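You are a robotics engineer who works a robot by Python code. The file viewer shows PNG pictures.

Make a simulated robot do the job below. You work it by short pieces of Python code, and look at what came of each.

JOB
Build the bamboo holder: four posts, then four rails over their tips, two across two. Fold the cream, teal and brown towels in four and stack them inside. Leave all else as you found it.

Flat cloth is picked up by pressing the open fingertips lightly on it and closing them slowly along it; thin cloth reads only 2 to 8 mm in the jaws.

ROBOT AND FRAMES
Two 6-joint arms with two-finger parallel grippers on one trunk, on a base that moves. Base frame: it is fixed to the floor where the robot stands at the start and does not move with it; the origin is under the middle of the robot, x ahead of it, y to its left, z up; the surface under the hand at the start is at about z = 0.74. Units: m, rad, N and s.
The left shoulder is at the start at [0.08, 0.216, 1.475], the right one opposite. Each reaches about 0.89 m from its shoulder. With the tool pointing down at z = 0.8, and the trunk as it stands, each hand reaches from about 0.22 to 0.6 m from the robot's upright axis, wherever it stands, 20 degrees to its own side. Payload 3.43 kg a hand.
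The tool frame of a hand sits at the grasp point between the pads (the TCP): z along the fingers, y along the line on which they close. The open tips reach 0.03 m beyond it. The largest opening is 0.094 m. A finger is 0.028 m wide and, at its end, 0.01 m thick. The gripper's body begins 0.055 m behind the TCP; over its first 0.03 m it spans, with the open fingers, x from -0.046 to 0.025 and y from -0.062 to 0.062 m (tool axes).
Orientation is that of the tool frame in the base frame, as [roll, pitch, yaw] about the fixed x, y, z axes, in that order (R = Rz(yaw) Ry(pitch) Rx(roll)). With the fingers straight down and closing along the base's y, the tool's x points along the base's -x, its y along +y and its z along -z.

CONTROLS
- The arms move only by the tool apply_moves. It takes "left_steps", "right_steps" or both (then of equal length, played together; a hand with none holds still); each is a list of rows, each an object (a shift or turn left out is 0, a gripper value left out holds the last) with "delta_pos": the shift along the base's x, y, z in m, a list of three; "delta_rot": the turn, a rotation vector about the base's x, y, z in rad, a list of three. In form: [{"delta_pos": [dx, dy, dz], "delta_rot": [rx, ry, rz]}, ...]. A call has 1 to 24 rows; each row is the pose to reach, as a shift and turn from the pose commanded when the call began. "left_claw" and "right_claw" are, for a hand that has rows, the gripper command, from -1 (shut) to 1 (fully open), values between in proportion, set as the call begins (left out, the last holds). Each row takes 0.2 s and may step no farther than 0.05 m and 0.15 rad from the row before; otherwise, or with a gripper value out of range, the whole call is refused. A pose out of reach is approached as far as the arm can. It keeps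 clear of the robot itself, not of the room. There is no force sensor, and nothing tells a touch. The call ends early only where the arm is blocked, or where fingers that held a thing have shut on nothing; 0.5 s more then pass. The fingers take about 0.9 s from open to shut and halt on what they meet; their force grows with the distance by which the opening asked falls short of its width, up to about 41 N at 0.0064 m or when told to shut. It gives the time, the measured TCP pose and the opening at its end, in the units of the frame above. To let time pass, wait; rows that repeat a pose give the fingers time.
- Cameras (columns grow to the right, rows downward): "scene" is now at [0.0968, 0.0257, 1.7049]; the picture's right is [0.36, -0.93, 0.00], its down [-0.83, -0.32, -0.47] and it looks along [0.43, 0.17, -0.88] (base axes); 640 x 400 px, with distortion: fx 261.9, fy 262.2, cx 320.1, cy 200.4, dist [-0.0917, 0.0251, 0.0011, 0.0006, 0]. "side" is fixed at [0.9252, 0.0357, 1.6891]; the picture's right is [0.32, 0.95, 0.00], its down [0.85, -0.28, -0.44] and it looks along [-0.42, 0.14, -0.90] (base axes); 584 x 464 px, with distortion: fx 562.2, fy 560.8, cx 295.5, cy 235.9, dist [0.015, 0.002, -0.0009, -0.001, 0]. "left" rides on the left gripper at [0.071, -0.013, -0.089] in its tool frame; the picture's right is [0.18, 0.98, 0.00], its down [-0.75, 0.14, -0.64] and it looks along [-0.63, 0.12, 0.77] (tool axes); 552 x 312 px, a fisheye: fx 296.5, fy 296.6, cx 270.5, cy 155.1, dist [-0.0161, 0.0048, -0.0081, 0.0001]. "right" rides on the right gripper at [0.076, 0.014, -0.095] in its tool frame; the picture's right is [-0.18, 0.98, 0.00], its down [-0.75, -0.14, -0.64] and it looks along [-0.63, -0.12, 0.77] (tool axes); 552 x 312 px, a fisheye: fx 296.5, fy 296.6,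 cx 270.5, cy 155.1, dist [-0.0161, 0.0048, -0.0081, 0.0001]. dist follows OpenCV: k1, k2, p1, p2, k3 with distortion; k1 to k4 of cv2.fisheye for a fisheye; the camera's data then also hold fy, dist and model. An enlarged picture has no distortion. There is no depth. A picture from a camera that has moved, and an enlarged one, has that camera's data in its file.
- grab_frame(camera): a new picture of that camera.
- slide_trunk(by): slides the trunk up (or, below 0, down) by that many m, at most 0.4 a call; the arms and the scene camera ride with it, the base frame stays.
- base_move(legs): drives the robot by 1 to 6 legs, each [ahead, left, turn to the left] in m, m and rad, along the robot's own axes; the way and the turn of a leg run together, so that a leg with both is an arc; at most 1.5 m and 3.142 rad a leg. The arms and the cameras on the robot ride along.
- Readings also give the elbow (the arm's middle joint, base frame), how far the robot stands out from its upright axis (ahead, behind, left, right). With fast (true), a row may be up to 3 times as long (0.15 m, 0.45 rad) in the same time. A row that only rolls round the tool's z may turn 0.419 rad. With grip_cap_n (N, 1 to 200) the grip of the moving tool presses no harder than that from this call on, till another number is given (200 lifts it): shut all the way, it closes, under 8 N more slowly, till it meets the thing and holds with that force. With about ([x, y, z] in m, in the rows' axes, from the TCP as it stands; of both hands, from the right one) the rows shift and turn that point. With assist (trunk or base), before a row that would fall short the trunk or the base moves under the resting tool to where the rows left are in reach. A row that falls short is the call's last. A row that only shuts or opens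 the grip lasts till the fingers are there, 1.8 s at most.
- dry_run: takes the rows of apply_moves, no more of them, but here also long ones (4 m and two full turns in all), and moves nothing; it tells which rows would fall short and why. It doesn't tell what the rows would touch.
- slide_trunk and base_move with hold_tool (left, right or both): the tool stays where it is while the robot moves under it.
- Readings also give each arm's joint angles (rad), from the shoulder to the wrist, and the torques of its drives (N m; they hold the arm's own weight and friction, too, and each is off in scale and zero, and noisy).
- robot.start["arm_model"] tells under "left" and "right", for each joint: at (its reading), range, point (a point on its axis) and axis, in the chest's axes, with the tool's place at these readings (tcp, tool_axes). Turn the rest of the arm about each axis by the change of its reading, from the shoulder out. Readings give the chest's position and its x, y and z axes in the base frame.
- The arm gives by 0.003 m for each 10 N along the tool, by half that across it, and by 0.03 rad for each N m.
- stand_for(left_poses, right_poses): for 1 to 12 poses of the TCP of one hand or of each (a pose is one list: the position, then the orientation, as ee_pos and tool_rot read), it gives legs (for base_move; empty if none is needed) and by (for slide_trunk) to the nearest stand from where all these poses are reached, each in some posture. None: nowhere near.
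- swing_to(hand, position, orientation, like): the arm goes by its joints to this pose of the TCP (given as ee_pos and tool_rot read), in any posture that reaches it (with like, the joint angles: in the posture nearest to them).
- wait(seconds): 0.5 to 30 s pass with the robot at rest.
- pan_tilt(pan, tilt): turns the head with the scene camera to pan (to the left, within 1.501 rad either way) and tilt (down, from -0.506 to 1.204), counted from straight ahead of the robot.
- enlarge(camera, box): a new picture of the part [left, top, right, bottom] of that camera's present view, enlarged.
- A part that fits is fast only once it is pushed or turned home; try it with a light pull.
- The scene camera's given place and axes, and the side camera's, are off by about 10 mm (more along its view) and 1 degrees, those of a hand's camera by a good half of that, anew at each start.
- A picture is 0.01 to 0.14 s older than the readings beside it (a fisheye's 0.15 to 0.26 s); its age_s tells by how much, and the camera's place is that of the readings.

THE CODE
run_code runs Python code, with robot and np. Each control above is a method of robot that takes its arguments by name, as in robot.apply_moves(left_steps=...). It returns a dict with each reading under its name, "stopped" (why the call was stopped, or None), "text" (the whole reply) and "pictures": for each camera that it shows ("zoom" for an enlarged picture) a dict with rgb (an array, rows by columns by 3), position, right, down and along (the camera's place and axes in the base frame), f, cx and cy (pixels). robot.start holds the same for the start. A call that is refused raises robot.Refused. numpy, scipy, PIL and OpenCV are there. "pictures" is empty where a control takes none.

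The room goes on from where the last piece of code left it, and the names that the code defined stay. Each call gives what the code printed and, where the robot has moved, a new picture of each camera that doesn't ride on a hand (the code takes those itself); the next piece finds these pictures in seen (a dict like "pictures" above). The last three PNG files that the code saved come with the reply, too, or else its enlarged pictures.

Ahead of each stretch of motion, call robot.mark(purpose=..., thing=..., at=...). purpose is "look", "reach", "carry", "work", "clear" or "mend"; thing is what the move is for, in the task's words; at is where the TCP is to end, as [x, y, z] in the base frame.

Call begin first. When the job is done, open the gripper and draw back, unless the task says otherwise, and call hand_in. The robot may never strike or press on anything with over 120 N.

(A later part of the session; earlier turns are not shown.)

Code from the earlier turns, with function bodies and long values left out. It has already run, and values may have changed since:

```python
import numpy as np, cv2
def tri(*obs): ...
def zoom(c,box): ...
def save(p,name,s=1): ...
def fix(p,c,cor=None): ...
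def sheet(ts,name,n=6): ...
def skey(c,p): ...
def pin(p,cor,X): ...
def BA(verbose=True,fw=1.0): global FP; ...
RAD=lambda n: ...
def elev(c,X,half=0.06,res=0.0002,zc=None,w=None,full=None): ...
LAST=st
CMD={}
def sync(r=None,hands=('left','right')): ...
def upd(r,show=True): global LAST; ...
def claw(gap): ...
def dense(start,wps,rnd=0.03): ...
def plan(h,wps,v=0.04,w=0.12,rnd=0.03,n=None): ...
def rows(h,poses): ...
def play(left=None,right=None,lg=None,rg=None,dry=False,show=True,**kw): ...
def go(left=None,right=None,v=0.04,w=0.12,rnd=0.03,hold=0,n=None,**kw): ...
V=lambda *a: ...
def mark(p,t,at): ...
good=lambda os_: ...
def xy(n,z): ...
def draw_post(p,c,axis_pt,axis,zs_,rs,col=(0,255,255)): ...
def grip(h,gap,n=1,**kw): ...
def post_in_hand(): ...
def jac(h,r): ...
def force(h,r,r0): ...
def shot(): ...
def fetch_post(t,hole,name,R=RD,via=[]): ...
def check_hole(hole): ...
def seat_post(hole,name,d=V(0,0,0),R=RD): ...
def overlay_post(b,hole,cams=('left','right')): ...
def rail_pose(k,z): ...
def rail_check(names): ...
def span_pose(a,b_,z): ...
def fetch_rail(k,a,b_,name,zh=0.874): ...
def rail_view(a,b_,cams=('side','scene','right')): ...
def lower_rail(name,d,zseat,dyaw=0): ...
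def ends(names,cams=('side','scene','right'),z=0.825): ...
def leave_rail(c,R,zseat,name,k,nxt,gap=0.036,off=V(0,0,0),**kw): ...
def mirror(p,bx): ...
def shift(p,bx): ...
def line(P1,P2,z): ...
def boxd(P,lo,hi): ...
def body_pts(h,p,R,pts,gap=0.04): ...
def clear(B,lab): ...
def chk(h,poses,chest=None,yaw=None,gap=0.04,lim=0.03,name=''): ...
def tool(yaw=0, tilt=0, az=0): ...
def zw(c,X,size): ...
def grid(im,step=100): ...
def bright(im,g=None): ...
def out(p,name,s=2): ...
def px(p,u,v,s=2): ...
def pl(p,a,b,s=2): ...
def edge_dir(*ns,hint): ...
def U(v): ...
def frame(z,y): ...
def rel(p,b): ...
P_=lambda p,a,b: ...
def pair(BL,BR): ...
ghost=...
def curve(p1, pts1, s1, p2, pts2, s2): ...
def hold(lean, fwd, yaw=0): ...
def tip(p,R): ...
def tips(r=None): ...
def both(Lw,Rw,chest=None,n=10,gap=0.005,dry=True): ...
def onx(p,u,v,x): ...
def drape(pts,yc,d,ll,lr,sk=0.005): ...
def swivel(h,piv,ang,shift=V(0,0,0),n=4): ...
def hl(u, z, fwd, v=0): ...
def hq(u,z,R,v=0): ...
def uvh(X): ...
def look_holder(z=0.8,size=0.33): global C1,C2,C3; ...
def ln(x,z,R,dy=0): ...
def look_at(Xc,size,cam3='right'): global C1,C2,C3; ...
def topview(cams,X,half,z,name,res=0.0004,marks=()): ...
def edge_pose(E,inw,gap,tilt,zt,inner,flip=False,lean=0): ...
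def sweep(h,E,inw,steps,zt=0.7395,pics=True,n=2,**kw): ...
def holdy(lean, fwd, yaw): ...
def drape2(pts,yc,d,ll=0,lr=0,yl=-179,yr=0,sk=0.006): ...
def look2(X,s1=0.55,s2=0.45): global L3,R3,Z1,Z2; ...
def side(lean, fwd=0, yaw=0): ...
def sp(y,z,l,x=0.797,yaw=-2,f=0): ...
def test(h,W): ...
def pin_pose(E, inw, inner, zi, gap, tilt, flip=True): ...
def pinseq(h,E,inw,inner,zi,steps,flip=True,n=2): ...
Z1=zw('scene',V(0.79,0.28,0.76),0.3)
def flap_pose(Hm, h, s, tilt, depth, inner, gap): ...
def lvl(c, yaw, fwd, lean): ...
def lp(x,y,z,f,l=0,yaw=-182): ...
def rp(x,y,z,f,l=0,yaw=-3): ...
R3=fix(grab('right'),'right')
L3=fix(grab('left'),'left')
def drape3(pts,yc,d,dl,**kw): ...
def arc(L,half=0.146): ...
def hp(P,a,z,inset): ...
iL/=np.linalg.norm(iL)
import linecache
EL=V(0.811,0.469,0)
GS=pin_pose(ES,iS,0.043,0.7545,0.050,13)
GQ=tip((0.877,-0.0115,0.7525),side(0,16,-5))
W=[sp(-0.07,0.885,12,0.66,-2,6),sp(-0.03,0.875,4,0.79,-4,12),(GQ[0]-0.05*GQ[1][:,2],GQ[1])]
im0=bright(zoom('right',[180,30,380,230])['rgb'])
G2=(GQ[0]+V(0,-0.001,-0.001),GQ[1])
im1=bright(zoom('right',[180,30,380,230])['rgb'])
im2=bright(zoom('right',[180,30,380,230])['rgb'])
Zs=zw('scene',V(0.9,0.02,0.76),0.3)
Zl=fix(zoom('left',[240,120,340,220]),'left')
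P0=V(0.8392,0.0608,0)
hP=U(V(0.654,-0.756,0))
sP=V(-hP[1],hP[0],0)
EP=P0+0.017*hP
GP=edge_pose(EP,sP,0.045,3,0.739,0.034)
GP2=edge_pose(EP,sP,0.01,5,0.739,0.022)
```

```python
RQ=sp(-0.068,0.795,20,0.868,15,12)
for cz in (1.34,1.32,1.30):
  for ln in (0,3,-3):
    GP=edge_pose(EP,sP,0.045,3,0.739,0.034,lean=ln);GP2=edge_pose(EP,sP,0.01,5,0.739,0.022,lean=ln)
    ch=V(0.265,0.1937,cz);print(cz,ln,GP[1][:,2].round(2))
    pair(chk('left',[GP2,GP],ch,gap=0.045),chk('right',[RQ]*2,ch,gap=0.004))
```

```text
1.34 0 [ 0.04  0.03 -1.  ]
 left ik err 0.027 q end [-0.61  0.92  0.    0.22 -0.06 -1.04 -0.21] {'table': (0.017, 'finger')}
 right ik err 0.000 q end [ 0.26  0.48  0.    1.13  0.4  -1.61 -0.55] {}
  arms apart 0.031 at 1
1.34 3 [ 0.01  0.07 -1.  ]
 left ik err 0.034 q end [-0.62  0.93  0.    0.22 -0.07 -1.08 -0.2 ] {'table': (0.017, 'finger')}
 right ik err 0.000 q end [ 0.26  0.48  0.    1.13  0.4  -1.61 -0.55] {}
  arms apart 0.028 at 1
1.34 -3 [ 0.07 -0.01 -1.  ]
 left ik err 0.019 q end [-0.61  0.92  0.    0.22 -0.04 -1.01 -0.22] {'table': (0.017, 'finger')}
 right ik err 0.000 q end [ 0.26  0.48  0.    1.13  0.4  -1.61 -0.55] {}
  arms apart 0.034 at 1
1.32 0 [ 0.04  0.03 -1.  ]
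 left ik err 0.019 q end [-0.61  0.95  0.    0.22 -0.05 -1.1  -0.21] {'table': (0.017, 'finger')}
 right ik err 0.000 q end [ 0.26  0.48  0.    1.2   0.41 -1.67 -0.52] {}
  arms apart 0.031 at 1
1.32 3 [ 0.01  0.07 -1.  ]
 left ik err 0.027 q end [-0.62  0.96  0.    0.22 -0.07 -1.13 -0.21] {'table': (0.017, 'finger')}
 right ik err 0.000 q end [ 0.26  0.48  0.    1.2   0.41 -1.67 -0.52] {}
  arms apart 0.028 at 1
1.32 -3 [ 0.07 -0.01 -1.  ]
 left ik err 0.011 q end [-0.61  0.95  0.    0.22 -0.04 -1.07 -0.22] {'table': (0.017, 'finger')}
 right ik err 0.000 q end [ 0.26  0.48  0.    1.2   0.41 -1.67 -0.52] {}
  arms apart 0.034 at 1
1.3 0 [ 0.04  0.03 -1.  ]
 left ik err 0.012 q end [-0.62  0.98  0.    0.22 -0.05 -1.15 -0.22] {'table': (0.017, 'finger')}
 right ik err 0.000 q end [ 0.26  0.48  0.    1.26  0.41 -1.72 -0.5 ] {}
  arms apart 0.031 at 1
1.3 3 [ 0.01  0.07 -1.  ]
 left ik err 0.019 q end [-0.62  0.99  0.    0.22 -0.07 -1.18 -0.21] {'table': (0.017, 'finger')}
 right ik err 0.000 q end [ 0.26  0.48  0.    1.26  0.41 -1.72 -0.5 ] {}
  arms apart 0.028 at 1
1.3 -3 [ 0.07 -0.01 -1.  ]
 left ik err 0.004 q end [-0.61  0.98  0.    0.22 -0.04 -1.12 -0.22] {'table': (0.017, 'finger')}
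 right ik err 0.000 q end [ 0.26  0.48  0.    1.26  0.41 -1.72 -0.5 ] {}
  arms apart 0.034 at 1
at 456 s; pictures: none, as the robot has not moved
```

```python
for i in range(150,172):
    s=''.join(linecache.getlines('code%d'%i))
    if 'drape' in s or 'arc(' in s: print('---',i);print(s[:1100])
print(robot.start['arm_model']['right'])
```

```text
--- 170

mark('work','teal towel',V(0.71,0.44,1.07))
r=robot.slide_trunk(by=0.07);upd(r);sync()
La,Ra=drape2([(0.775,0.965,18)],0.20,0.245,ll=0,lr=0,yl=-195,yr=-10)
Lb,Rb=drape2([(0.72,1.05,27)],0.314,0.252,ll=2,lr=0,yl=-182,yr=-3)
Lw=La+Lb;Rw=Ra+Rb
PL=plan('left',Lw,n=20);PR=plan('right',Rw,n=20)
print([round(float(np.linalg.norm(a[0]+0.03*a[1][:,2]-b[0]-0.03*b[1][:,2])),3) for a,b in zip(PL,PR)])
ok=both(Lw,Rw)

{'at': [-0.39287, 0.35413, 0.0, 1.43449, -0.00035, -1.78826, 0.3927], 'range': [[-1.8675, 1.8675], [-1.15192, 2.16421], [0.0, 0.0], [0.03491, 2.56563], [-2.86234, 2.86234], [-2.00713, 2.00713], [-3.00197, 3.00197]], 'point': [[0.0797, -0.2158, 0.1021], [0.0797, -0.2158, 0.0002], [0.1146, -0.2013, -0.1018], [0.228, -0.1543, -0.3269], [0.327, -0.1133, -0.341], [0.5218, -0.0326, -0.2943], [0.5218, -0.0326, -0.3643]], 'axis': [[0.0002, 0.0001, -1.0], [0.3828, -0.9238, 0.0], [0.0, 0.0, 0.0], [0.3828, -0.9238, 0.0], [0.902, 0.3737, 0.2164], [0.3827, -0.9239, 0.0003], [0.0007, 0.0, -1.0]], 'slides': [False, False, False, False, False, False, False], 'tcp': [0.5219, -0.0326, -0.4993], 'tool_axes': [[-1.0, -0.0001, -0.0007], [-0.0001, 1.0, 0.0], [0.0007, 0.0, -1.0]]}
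at 456 s; pictures: none, as the robot has not moved
```

```python
GP=edge_pose(EP,sP,0.045,3,0.739,0.034);GP2=edge_pose(EP,sP,0.01,5,0.739,0.022)
A_=V(0.733,0.172,0);B_=V(0.739,0.464,0);u=U(V(B_[1]-A_[1],-(B_[0]-A_[0]),0));v_=U(B_-A_)
aL=arc(0.262);aR=arc(0.268)
HL,HR=drape2([(0.715,1.05,27),(0.703,1.02,28),(0.775,1.005,22)],0.313,0.264,ll=2,lr=-18,yl=-178,yr=-3)
FL_=[lp(*hp(B_,a,z,-0.0145),f,l,-177) for (a,z),f,l in zip(aL,(24,26,28,35,40),(3,4,4,2,0))]
FR_=[rp(*hp(A_,a,z,0.012),f,l,-3) for (a,z),f,l in zip(aR,(25,28,28,30,30),(-18,-18,-18,-18,-18))]
F2=[pin_pose(EL,iL,0.043,0.7455,0.05,7),sp(0.32,0.843,16,0.807),sp(0.208,0.778,30,0.803),sp(0.165,0.79,27,0.803),GS,sp(0.235,0.89,-30,0.79),sp(-0.01,1.03,-30,0.612),sp(-0.085,0.95,-30,0.604),sp(0.016,0.84,-8,0.607)]
for yb in (0.1937,0.13,0.11):
  for cz in (1.37,1.42):
    ch=V(0.265,yb,cz);print('==',yb,cz)
    chk('left',[GP2,GP],ch,gap=0.045,name='pinch')
    pair(chk('left',HL+FL_,ch,gap=0.004),chk('right',HR+FR_,ch,gap=0.004))
    chk('left',F2,ch,gap=0.03,name='F2')
```

```text
== 0.1937 1.37
pinch left ik err 0.040 q end [-0.61  0.88  0.    0.22 -0.06 -0.97 -0.21] {'table': (0.017, 'finger')}
 left ik err 0.012 q end [ 0.15 -0.19  0.    1.72  0.12 -0.84 -1.71] {'lwall': (0.009, 'cam')}
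 right ik err 0.034 q end [-0.74  0.18  0.    1.35 -0.59 -1.39 -0.64] {}
  arms apart 0.073 at 5
F2 left ik err 0.000 q end [-0.93  0.26  0.    1.56  0.09 -1.71  0.92] {'lwall': (0.027, 'body'), 'holder': (0.021, 'tip'), 'table': (0.019, 'finger')}
== 0.1937 1.42
pinch left ik err 0.063 q end [-0.61  0.81  0.    0.22 -0.06 -0.84 -0.21] {'table': (0.017, 'finger')}
 left ik err 0.000 q end [ 0.15 -0.16  0.    1.53  0.14 -0.68 -1.74] {'lwall': (0.009, 'cam')}
 right ik err 0.013 q end [-0.74  0.22  0.    1.14 -0.61 -1.25 -0.54] {}
  arms apart 0.073 at 5
F2 left ik err 0.173 q end [-0.93  0.95  0.    0.03  0.11 -1.18  0.83] {'shelf': (0.007, 'fore'), 'lwall': (0.027, 'body'), 'holder': (0.021, 'tip'), 'table': (0.019, 'finger')}
== 0.13 1.37
pinch left ik err 0.017 q end [-0.53  0.87  0.    0.22 -0.06 -1.01 -0.3 ] {'table': (0.017, 'finger')}
 left ik err 0.012 q end [ 0.36 -0.15  0.    1.68  0.29 -0.89 -1.98] {'lwall': (0.009, 'cam')}
 right ik err 0.036 q end [-0.84  0.32  0.    1.16 -0.6  -1.4  -0.52] {}
  arms apart 0.07 at 4
F2 left ik err 0.000 q end [-0.84  0.12  0.    1.75  0.1  -1.77  0.84] {'lwall': (0.027, 'body'), 'holder': (0.021, 'tip'), 'table': (0.019, 'finger')}
== 0.13 1.42
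pinch left ik err 0.041 q end [-0.53  0.8   0.    0.22 -0.06 -0.88 -0.29] {'table': (0.017, 'finger')}
 left ik err 0.000 q end [ 0.36 -0.12  0.    1.49  0.34 -0.74 -2.05] {'lwall': (0.009, 'cam')}
 right ik err 0.014 q end [-0.84  0.38  0.    0.91 -0.63 -1.25 -0.41] {}
  arms apart 0.069 at 1
F2 left ik err 0.000 q end [-0.84  0.11  0.    1.61  0.1  -1.61  0.82] {'lwall': (0.027, 'body'), 'holder': (0.021, 'tip'), 'table': (0.019, 'finger')}
== 0.11 1.37
pinch left ik err 0.010 q end [-0.5   0.86  0.    0.22 -0.06 -1.03 -0.33] {'table': (0.017, 'finger')}
 left ik err 0.012 q end [ 0.42 -0.13  0.    1.66  0.34 -0.91 -2.06] {'lwall': (0.009, 'cam')}
 right ik err 0.035 q end [-0.87  0.37  0.    1.08 -0.61 -1.4  -0.48] {}
  arms apart 0.067 at 4
F2 left ik err 0.004 q end [-0.81  0.08  0.    1.8   0.1  -1.78  0.8 ] {'lwall': (0.027, 'body'), 'holder': (0.021, 'tip'), 'table': (0.019, 'finger')}
== 0.11 1.42
pinch left ik err 0.034 q end [-0.5   0.79  0.    0.22 -0.06 -0.89 -0.32] {'table': (0.017, 'finger')}
 left ik err 0.000 q end [ 0.42 -0.1   0.    1.47  0.39 -0.76 -2.13] {'lwall': (0.009, 'cam')}
 right ik err 0.014 q end [-0.87  0.44  0.    0.81 -0.64 -1.23 -0.36] {}
  arms apart 0.065 at 1
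F2 left ik err 0.000 q end [-0.81  0.07  0.    1.66  0.1  -1.62  0.79] {'lwall': (0.027, 'body'), 'holder': (0.021, 'tip'), 'table': (0.019, 'finger')}
at 456 s; pictures: none, as the robot has not moved
```

```python
for cz in (1.30,1.27,1.24):
  for ln in (-3,-5,-7):
    GP=edge_pose(EP,sP,0.045,3,0.739,0.034,lean=ln)
    ch=V(0.265,0.1937,cz)
    chk('left',[GP],ch,gap=0.045,name='%s %s'%(cz,ln))
  chk('right',[RQ],ch,gap=0.004)
print(robot.dry_run(left_steps=rows('left',[edge_pose(EP,sP,0.045,3,0.739,0.034,lean=-4)]))['text'])
```

```text
1.3 -3 left ik err 0.004 q end [-0.61  0.98  0.    0.22 -0.04 -1.12 -0.22] {'table': (0.019, 'finger')}
1.3 -5 left ik err 0.000 q end [-0.61  0.9   0.    0.37 -0.03 -1.17 -0.23] {'table': (0.019, 'finger')}
1.3 -7 left ik err 0.000 q end [-0.6   0.82  0.    0.54 -0.02 -1.22 -0.24] {'table': (0.019, 'finger')}
 right ik err 0.000 q end [ 0.26  0.48  0.    1.26  0.41 -1.72 -0.5 ] {}
1.27 -3 left ik err 0.000 q end [-0.61  0.87  0.    0.54 -0.04 -1.34 -0.23] {'table': (0.019, 'finger')}
1.27 -5 left ik err 0.000 q end [-0.61  0.81  0.    0.65 -0.03 -1.36 -0.24] {'table': (0.019, 'finger')}
1.27 -7 left ik err 0.000 q end [-0.6   0.77  0.    0.73 -0.02 -1.37 -0.25] {'table': (0.019, 'finger')}
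 right ik err 0.000 q end [ 0.26  0.49  0.    1.34  0.42 -1.81 -0.46] {}
1.24 -3 left ik err 0.000 q end [-0.61  0.82  0.    0.72 -0.04 -1.48 -0.24] {'table': (0.019, 'finger')}
1.24 -5 left ik err 0.000 q end [-0.61  0.78  0.    0.8  -0.03 -1.48 -0.24] {'table': (0.019, 'finger')}
1.24 -7 left ik err 0.000 q end [-0.6   0.75  0.    0.87 -0.02 -1.48 -0.25] {'table': (0.019, 'finger')}
 right ik err 0.000 q end [ 0.26  0.5   0.    1.41  0.43 -1.88 -0.42] {}
left hand would fall short: row 1 (row 1: the arm is stretched; short by 0.036 m and 0.052 rad; the last pose is in reach with the trunk moved by -0.25 m; with assist the robot looks for a place from which the rows are in reach)
at 456 s; pictures: scene, side
```

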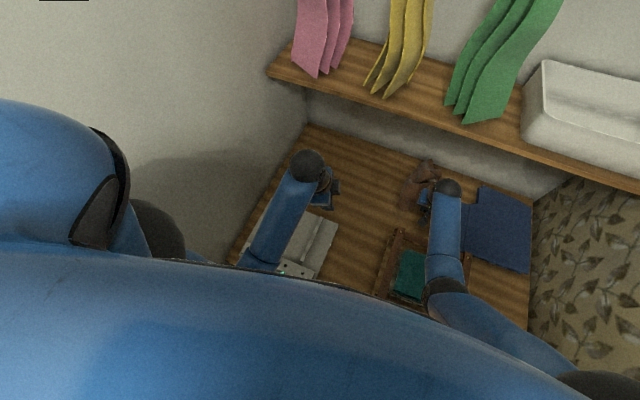

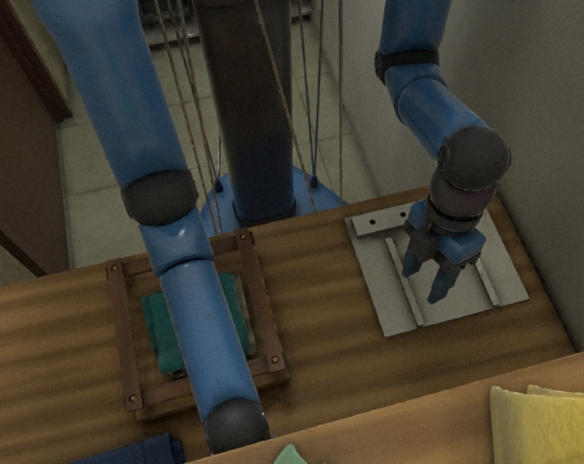

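```python
GP=edge_pose(EP,sP,0.045,3,0.739,0.034,lean=-3)
Rpre=edge_pose(EP,sP,0.045,3,0.739,0.034,lean=-8)[1]
Lw=[tip((0.795,0.115,0.91),Rpre)]
Rw=[sp(-0.03,0.775,7,0.872,2,15),RQ]
if both(Lw,Rw,n=10,gap=0.045):
    mark('reach','brown towel',GP[0])
    go(left=Lw,right=Rw,v=0.03,lg=0.045)
    look2(V(0.88,0.02,0.76),0.4,0.4)
```

```text
left ik err 0.000 q end [-0.58  0.45  0.    1.49 -0.01 -1.8  -0.28] {}
 right ik err 0.000 q end [ 0.26  0.49  0.    1.01  0.41 -1.51 -0.59] {'holder': (0.023, 'cam')}
  arms apart 0.127 at 9
every row is in reach
t=458.5 stopped: None
  left [0.7912 0.1167 0.9393] [3.087 0.133 2.276] gap 0.0447
  right [ 0.8651 -0.08    0.8229] [ 2.798  0.204 -2.88 ] gap 0.0027
{'left': array([0.795 , 0.1147, 0.9096]), 'right': array([ 0.868 , -0.0688,  0.7952])}
at 458 s; pictures: scene, side, c1.png, c2.png, c3.png
```

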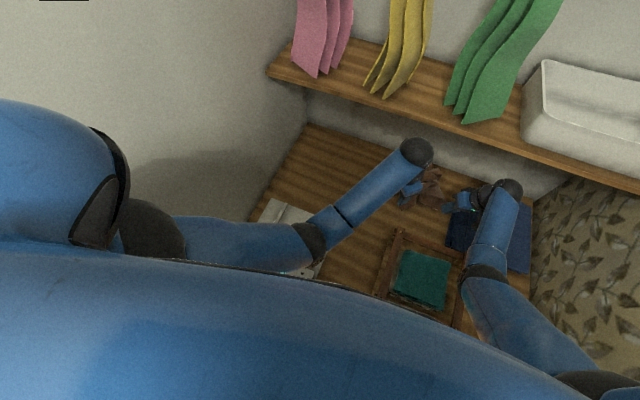

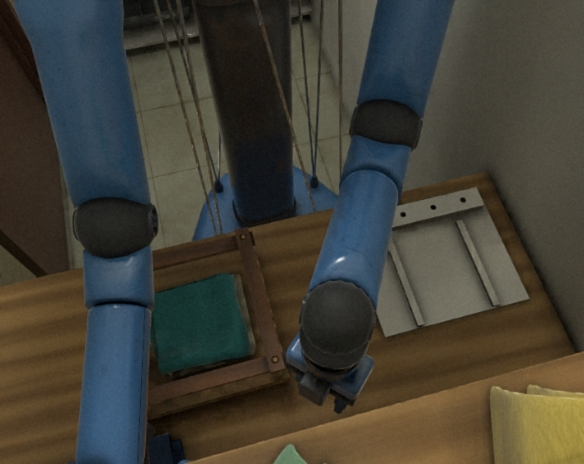

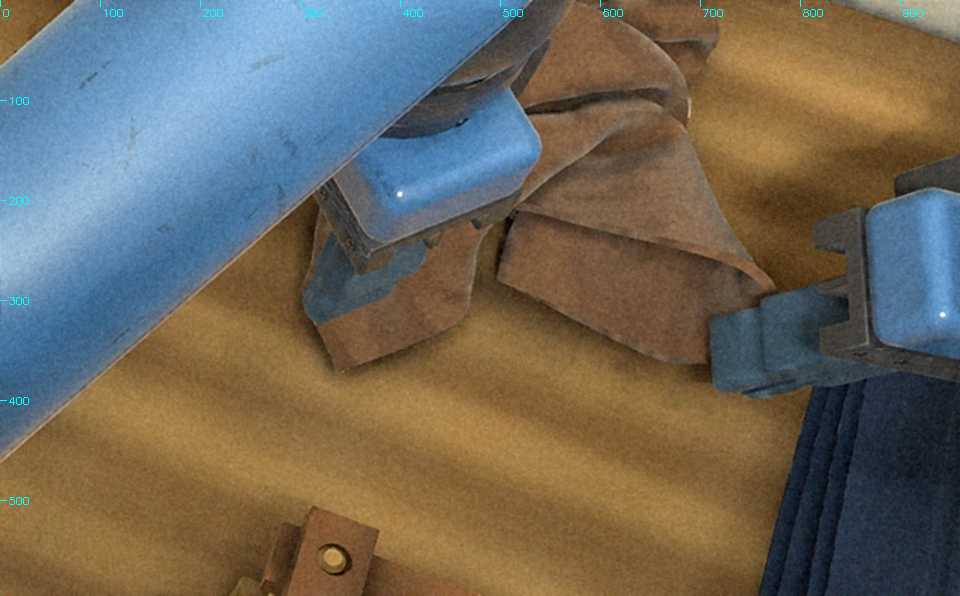

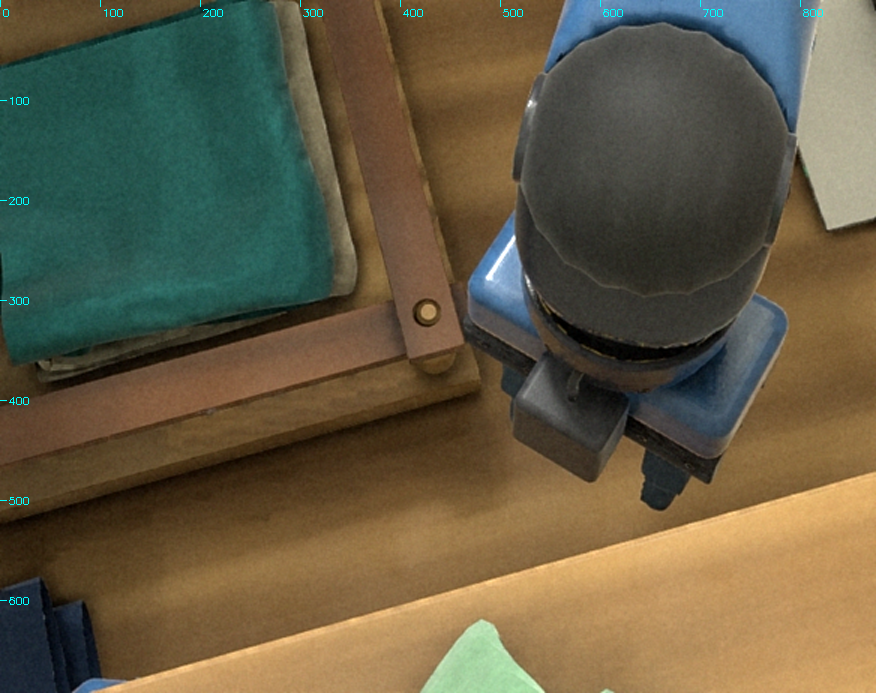

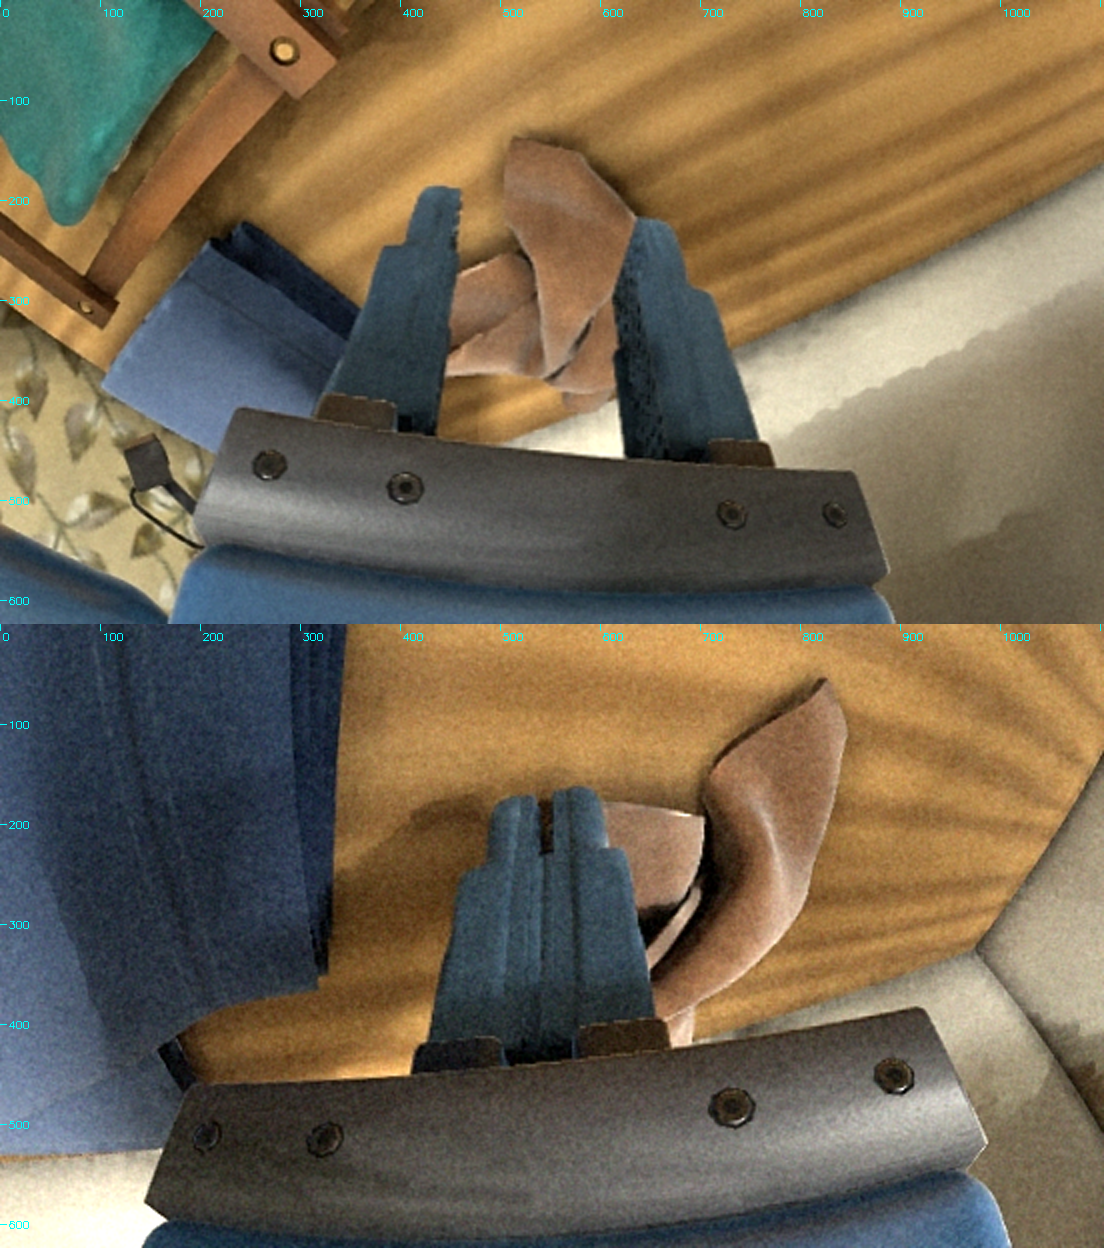

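```python
Zl=fix(zoom('left',[200,55,350,205]),'left');out(Zl,'c1.png',1.8)
Zr=fix(zoom('right',[270,15,460,205]),'right');out(Zr,'c2.png',1.8)
print(tri(px(Z1,338,372,1.5),px(L3,513,137),px(R3,825,55)))
```

```text
(array([0.8393, 0.0646, 0.7432]), [0.0009, 0.0009, 0.0001])
at 458 s; pictures: c1.png, c2.png
```

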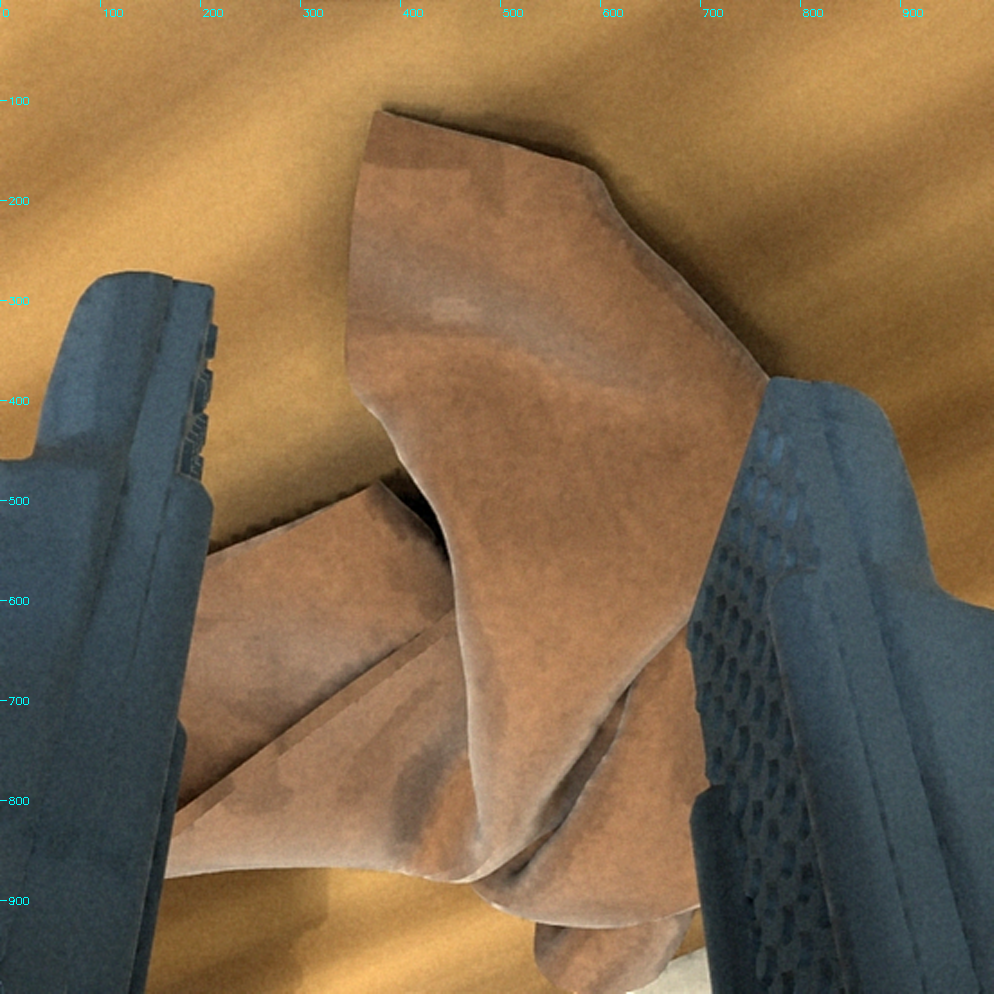

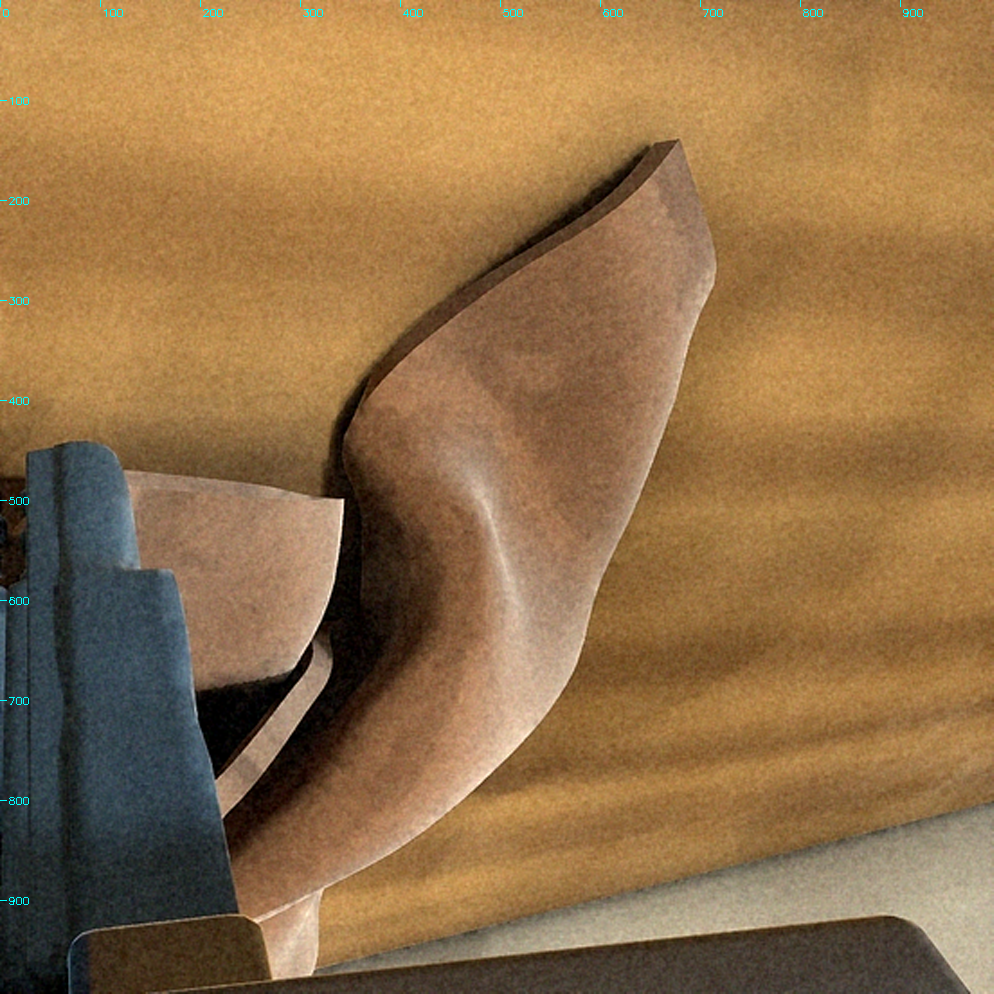

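```python
print(curve(Zr,[(678,141),(640,195),(560,248),(470,305),(385,378)],1.8,Zl,[(380,110),(362,160),(350,250),(345,340),(352,385),(385,420)],1.8))
r=robot.slide_trunk(by=-0.11,hold_tool='right');upd(r);sync();print(LAST['chest position'],tips())
P0=V(0.8393,0.0646,0);hP=U(V(0.64,-0.77,0));sP=V(-hP[1],hP[0],0);EP=P0+0.017*hP
GP=edge_pose(EP,sP,0.045,3,0.739,0.034,lean=-2)
W=[(GP[0]+V(0,0,0.025),GP[1])]
if 'every row' in go(left=W+[GP,edge_pose(EP,sP,0.01,5,0.739,0.024,lean=-2)],dry=True)['text']:
    go(left=W,v=0.03)
    Zl=fix(zoom('left',[170,10,390,230]),'left');out(ghost(Zl,'left',GP[0],GP[1],0.045),'c3.png',1.8)
```

```text
(678, 141) [0.8389 0.065  0.744 ] [0.0, 0.0] [378. 116.]
   (640, 195) [0.8451 0.055  0.7502] [0.0, 0.0] [358. 192.]
   (560, 248) [0.8544 0.045  0.7484] [0.0, 0.0] [350. 251.]
   (470, 305) [0.8656 0.0341 0.7451] [0.0, 0.0] [347. 311.]
   (385, 378) [0.8794 0.0231 0.7436] [0.0001, 0.0001] [351. 378.]
[[0.8389 0.065  0.744 ]
 [0.8451 0.055  0.7502]
 [0.8544 0.045  0.7484]
 [0.8656 0.0341 0.7451]
 [0.8794 0.0231 0.7436]]
t=460.7 stopped: None
  left [0.7916 0.117  0.8307] [3.087 0.134 2.274] gap 0.0447
  right [ 0.8649 -0.0792  0.8235] [ 2.798  0.206 -2.88 ] gap 0.0027
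[0.2654, 0.1936, 1.2609] {'left': array([0.7954, 0.115 , 0.801 ]), 'right': array([ 0.8679, -0.0679,  0.7959])}
every row is in reach
t=462.1 stopped: None
  left [0.8568 0.0579 0.7945] [3.091 0.035 2.262] gap 0.0447
  right [ 0.8648 -0.0795  0.8227] [ 2.798  0.204 -2.88 ] gap 0.0027
at 462 s; pictures: scene, side, c3.png
```

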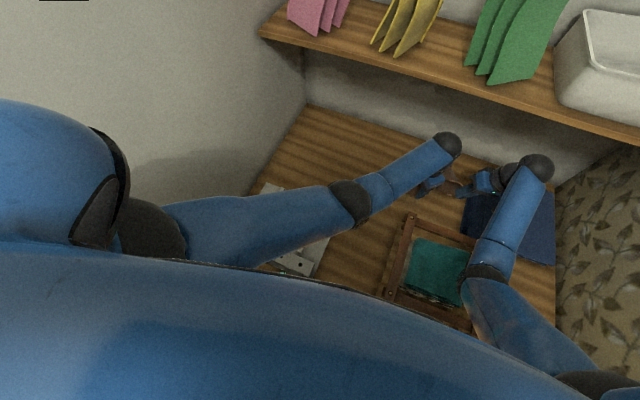

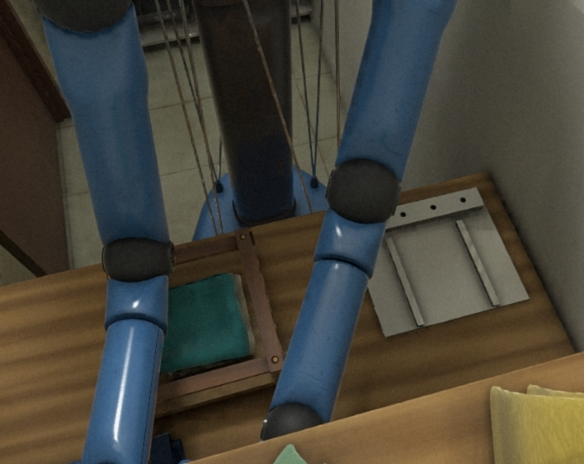

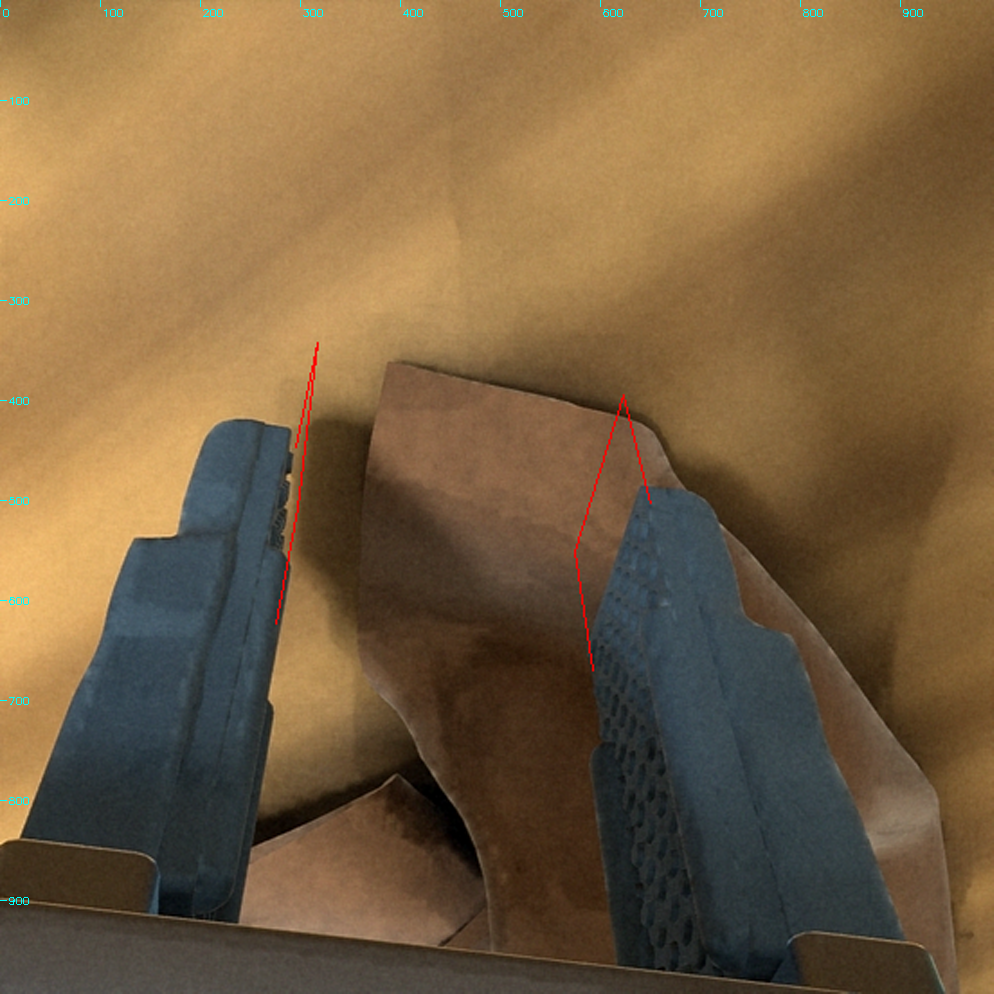

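```python
EP=P0+0.0185*hP
GP=edge_pose(EP,sP,0.045,3,0.739,0.034,lean=-2)
go(left=[GP],n=2,show=False);print(np.array(LAST['left_ee_pos'])-GP[0])
sweep('left',EP,sP,[(0.034,3,0.032),(0.022,4.5,0.028),(0,5,0.024)],zt=0.739,lean=-2)
Zr=fix(zoom('right',[270,15,460,205]),'right');out(Zr,'c2.png',1.5)
print(tips())
```

```text
[-0.0005 -0.      0.0024]
0.034 0.0335 [-0.0013 -0.0011  0.002 ]
0.022 0.021 [ 0.0007 -0.0001  0.0019]
0 0.0051 [ 0.0002 -0.0004  0.0025]
{'left': array([0.8662, 0.0621, 0.7428]), 'right': array([ 0.8673, -0.0681,  0.7956])}
at 465 s; pictures: scene, side, c3.png, c2.png
```

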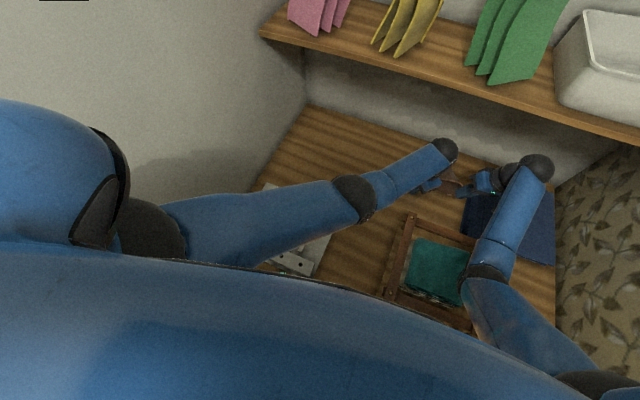

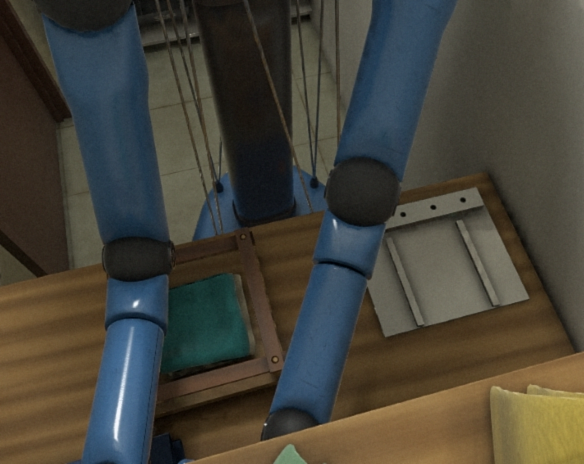

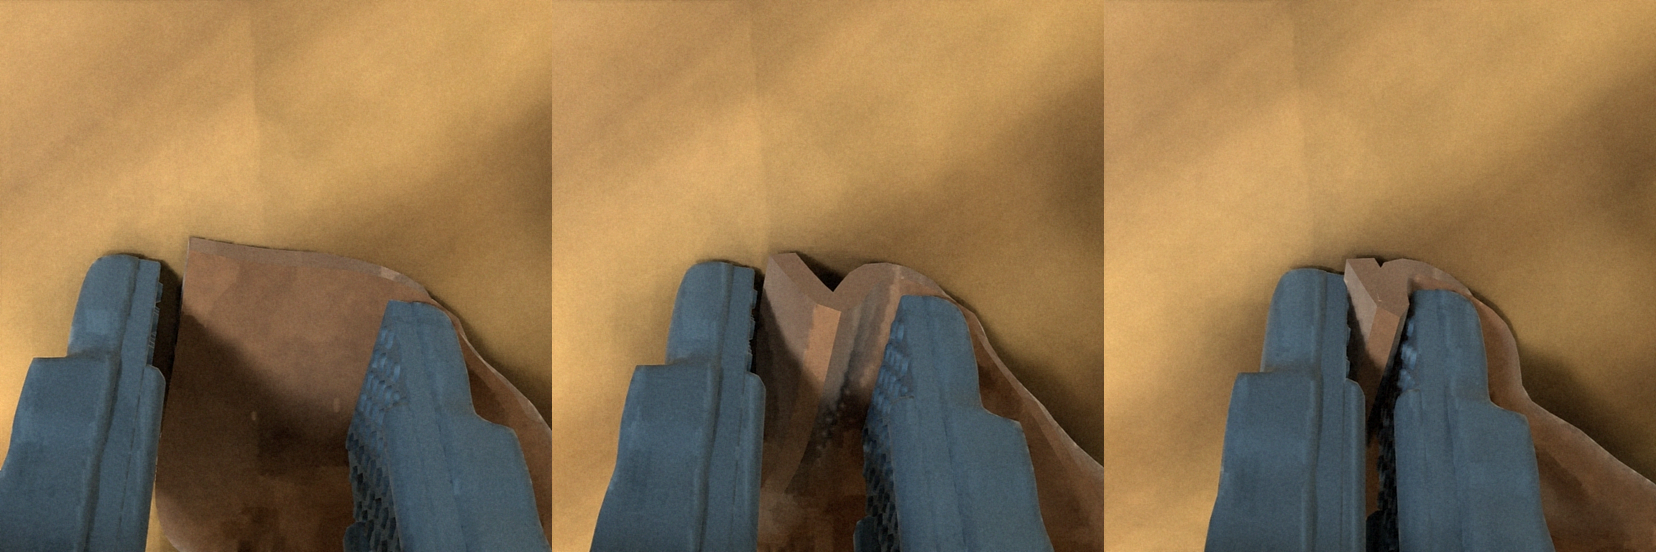

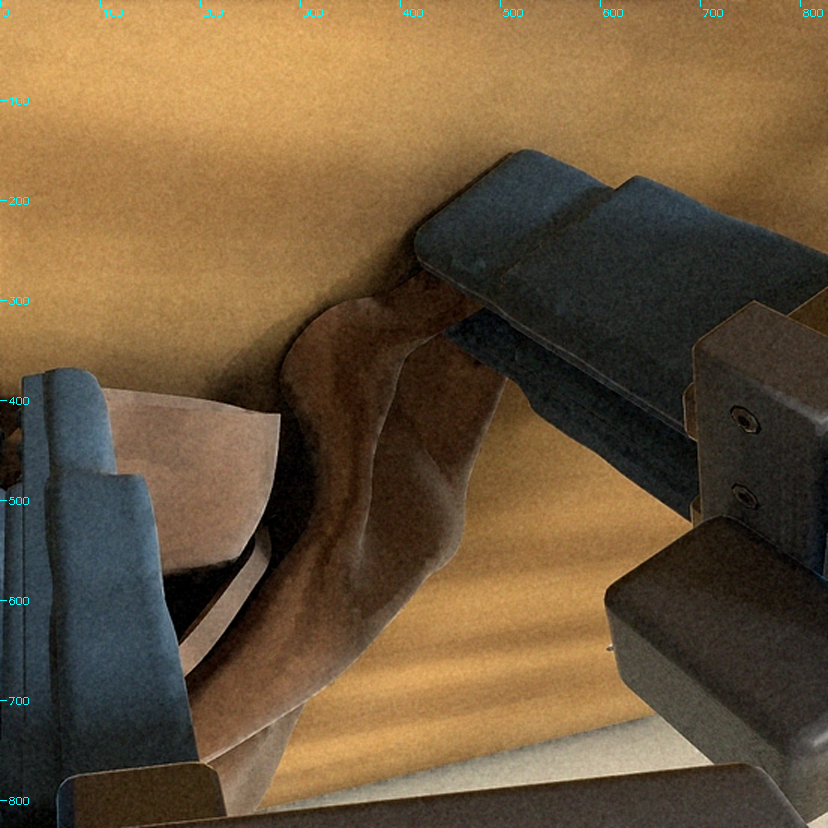

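```python
L1=[lp(0.80,0.215,0.815,17,0,-195)];R1=[rp(0.795,0.0,0.835,19,0,-20)]
PL=plan('left',L1,n=10);PR=plan('right',R1,n=10)
dd=lambda PL,PR:[round(float(np.linalg.norm(a[0]+0.03*a[1][:,2]-b[0]-0.03*b[1][:,2])),3) for a,b in zip(PL,PR)]
print(dd(PL,PR),both(L1,R1))
ch=V(0.265,0.1937,1.42)
up=lambda W,d:[(p+V(0,0,d),R) for p,R in W]
pair(chk('left',up(L1,0.16),ch,gap=0.005,lim=0.05),chk('right',up(R1,0.16),ch,gap=0.005,lim=0.05))
for lr_,f_ in ((-6,28),(-10,30),(-14,32)):
    HL,HR=drape3([(0.715,1.05,f_),(0.703,1.02,f_),(0.775,1.005,f_-5)],0.312,0.252,0.016,ll=2,lr=lr_,yl=-178,yr=-3)
    pair(chk('left',HL,ch,gap=0.004),chk('right',HR,ch,gap=0.004))
```

```text
left ik err 0.000 q end [-0.46  0.27  0.    1.79 -0.13 -1.79 -1.41] {'table': (0.023, 'finger')}
 right ik err 0.000 q end [-0.07  0.16  0.    2.01 -0.02 -1.84 -1.17] {'holder': (0.017, 'upper')}
  arms apart 0.041 at 0
every row is in reach
[0.146, 0.153, 0.161, 0.17, 0.178, 0.186, 0.195, 0.203, 0.212, 0.216] True
 left ik err 0.000 q end [-0.46  0.27  0.    1.79 -0.13 -1.8  -1.41] {'shelf': (0.047, 'body')}
 right ik err 0.000 q end [-0.07  0.16  0.    2.02 -0.02 -1.84 -1.17] {'shelf': (0.039, 'body')}
  arms apart 0.111 at 0
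 left ik err 0.000 q end [ 0.07  0.06  0.    2.1  -0.01 -1.75 -1.59] {'lwall': (0.023, 'cam')}
 right ik err 0.000 q end [-0.62  0.24  0.    1.91 -0.33 -1.86 -1.03] {}
  arms apart 0.116 at 1
 left ik err 0.000 q end [ 0.07  0.04  0.    2.11 -0.01 -1.71 -1.59] {'lwall': (0.023, 'cam')}
 right ik err 0.000 q end [-0.66  0.24  0.    1.89 -0.42 -1.86 -1.01] {}
  arms apart 0.1 at 1
 left ik err 0.000 q end [ 0.07  0.01  0.    2.13 -0.01 -1.67 -1.59] {'lwall': (0.023, 'cam')}
 right ik err 0.000 q end [-0.7   0.25  0.    1.86 -0.51 -1.86 -0.98] {}
  arms apart 0.083 at 1
at 465 s; pictures: scene, side
```

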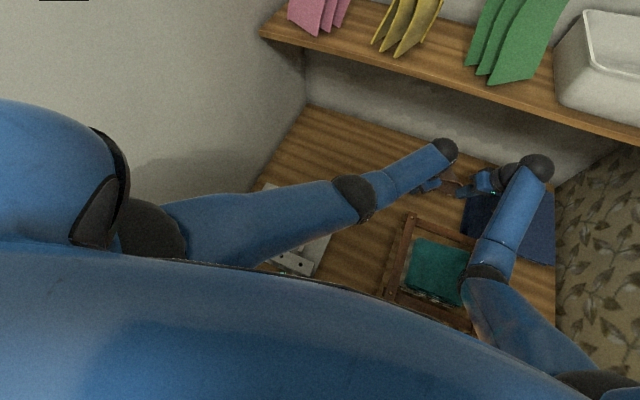

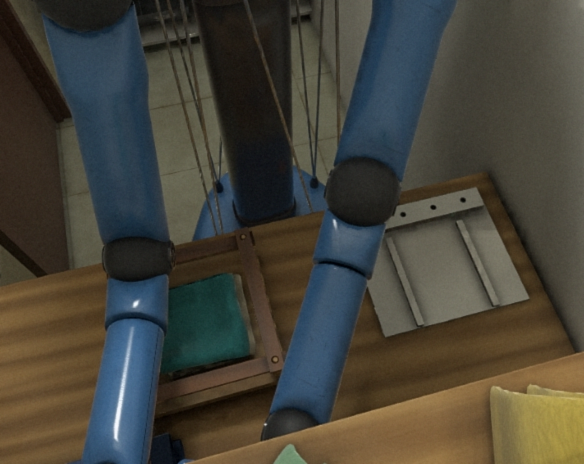

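```python
print(LAST['right_elbow'] if 'right_elbow' in LAST else [k for k in LAST if 'elbow' in k])
for x,y,z,f in ((0.805,0.0,0.835,12),(0.80,0.03,0.83,12),(0.80,0.03,0.815,10),(0.795,0.05,0.83,12)):
    L1=[lp(x+0.005,y+0.21,z-0.02,f,0,-195)];R1=[rp(x,y,z,f,0,-20)]
    print(x,y,z,f);both(L1,R1,dry=False)
    pair(chk('left',up(L1,0.16),ch,gap=0.005,lim=0.05),chk('right',up(R1,0.16),ch,gap=0.005,lim=0.05))
```

```text
[0.54, -0.075, 0.959]
0.805 0.0 0.835 12
 left ik err 0.000 q end [-0.44  0.35  0.    1.69 -0.09 -1.85 -1.42] {'table': (0.023, 'finger')}
 right ik err 0.000 q end [-0.06  0.26  0.    1.9  -0.01 -1.95 -1.17] {'holder': (0.019, 'upper')}
  arms apart 0.041 at 0
 left ik err 0.000 q end [-0.44  0.35  0.    1.69 -0.09 -1.85 -1.42] {'shelf': (0.026, 'body')}
 right ik err 0.000 q end [-0.06  0.26  0.    1.9  -0.01 -1.95 -1.17] {'shelf': (0.01, 'body')}
  arms apart 0.106 at 0
0.8 0.03 0.83 12
 left ik err 0.000 q end [-0.38  0.31  0.    1.74 -0.08 -1.85 -1.47] {'table': (0.023, 'finger')}
 right ik err 0.000 q end [-0.13  0.25  0.    1.9  -0.03 -1.94 -1.11] {'holder': (0.018, 'upper')}
  arms apart 0.041 at 0
 left ik err 0.000 q end [-0.38  0.31  0.    1.75 -0.08 -1.86 -1.47] {'shelf': (0.034, 'body')}
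 right ik err 0.000 q end [-0.14  0.25  0.    1.9  -0.03 -1.94 -1.11] {'shelf': (0.017, 'body')}
  arms apart 0.106 at 0
0.8 0.03 0.815 10
 left ik err 0.000 q end [-0.38  0.31  0.    1.69 -0.07 -1.84 -1.47] {'table': (0.022, 'finger')}
 right ik err 0.000 q end [-0.13  0.25  0.    1.84 -0.02 -1.92 -1.11] {'holder': (0.018, 'upper')}
  arms apart 0.041 at 0
 left ik err 0.000 q end [-0.38  0.31  0.    1.69 -0.07 -1.84 -1.47] {'shelf': (0.039, 'body')}
 right ik err 0.000 q end [-0.13  0.25  0.    1.85 -0.02 -1.93 -1.11] {'shelf': (0.016, 'body')}
  arms apart 0.106 at 0
0.795 0.05 0.83 12
 left ik err 0.000 q end [-0.35  0.28  0.    1.79 -0.07 -1.87 -1.51] {'table': (0.023, 'finger')}
 right ik err 0.000 q end [-0.18  0.24  0.    1.9  -0.04 -1.94 -1.06] {'holder': (0.018, 'upper')}
  arms apart 0.041 at 0
 left ik err 0.000 q end [-0.35  0.28  0.    1.79 -0.07 -1.87 -1.51] {'shelf': (0.039, 'body')}
 right ik err 0.000 q end [-0.19  0.24  0.    1.91 -0.04 -1.94 -1.06] {'shelf': (0.023, 'body')}
  arms apart 0.106 at 0
at 465 s; pictures: none, as the robot has not moved
```

```python
ch1=V(0.265,0.1937,1.31)
pair(chk('left',up([CMD['left']],0.05),ch1,gap=0.005,lim=0.06),chk('right',up([CMD['right']],0.05),ch1,gap=0.005,lim=0.06))
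L1=[lp(0.795,0.255,0.862,18,0,-195)];R1=[rp(0.79,0.035,0.88,20,-2,-18)]
pair(chk('left',up(L1,0.11),ch,gap=0.005,lim=0.05),chk('right',up(R1,0.11),ch,gap=0.005,lim=0.05))
```

```text
left ik err 0.000 q end [-0.61  0.87  0.    0.55 -0.08 -1.37 -0.25] {}
 right ik err 0.000 q end [ 0.25  0.49  0.    1.37  0.41 -1.84 -0.44] {'shelf': (0.024, 'fore')}
  arms apart 0.038 at 0
 left ik err 0.000 q end [-0.38  0.21  0.    1.87 -0.12 -1.79 -1.49] {}
 right ik err 0.000 q end [-0.18  0.14  0.    2.02 -0.1  -1.82 -1.11] {'shelf': (0.049, 'body')}
  arms apart 0.109 at 0
at 465 s; pictures: none, as the robot has not moved
```

```python
mark('work','brown towel',V(0.70,0.44,1.06))
r=robot.slide_trunk(by=0.045);upd(r,False);sync()
L1=[lp(0.795,0.255,0.857,18,0,-195)];R1=[rp(0.79,0.035,0.875,20,-2,-18)]
print(dd(plan('left',L1,n=8),plan('right',R1,n=8)))
if both(L1,R1):
    go(left=L1,right=R1,v=0.03)
look2(V(0.85,0.13,0.80),0.55,0.45)
```

```text
[0.148, 0.158, 0.169, 0.181, 0.192, 0.204, 0.215, 0.221]
 left ik err 0.000 q end [-0.38  0.2   0.    1.87 -0.12 -1.79 -1.49] {}
 right ik err 0.000 q end [-0.19  0.14  0.    2.02 -0.1  -1.82 -1.11] {'shelf': (0.022, 'fore')}
  arms apart 0.042 at 0
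every row is in reach
t=470.3 stopped: None
  left [0.7854 0.2549 0.886 ] [ 2.836 -0.08   1.321] gap 0.0042
  right [0.7789 0.0363 0.9045] [-2.801  0.075 -1.873] gap 0.0027
{'left': array([0.7947, 0.2549, 0.8575]), 'right': array([0.7891, 0.0353, 0.8763])}
at 471 s; pictures: scene, side, c1.png, c2.png, c3.png
```

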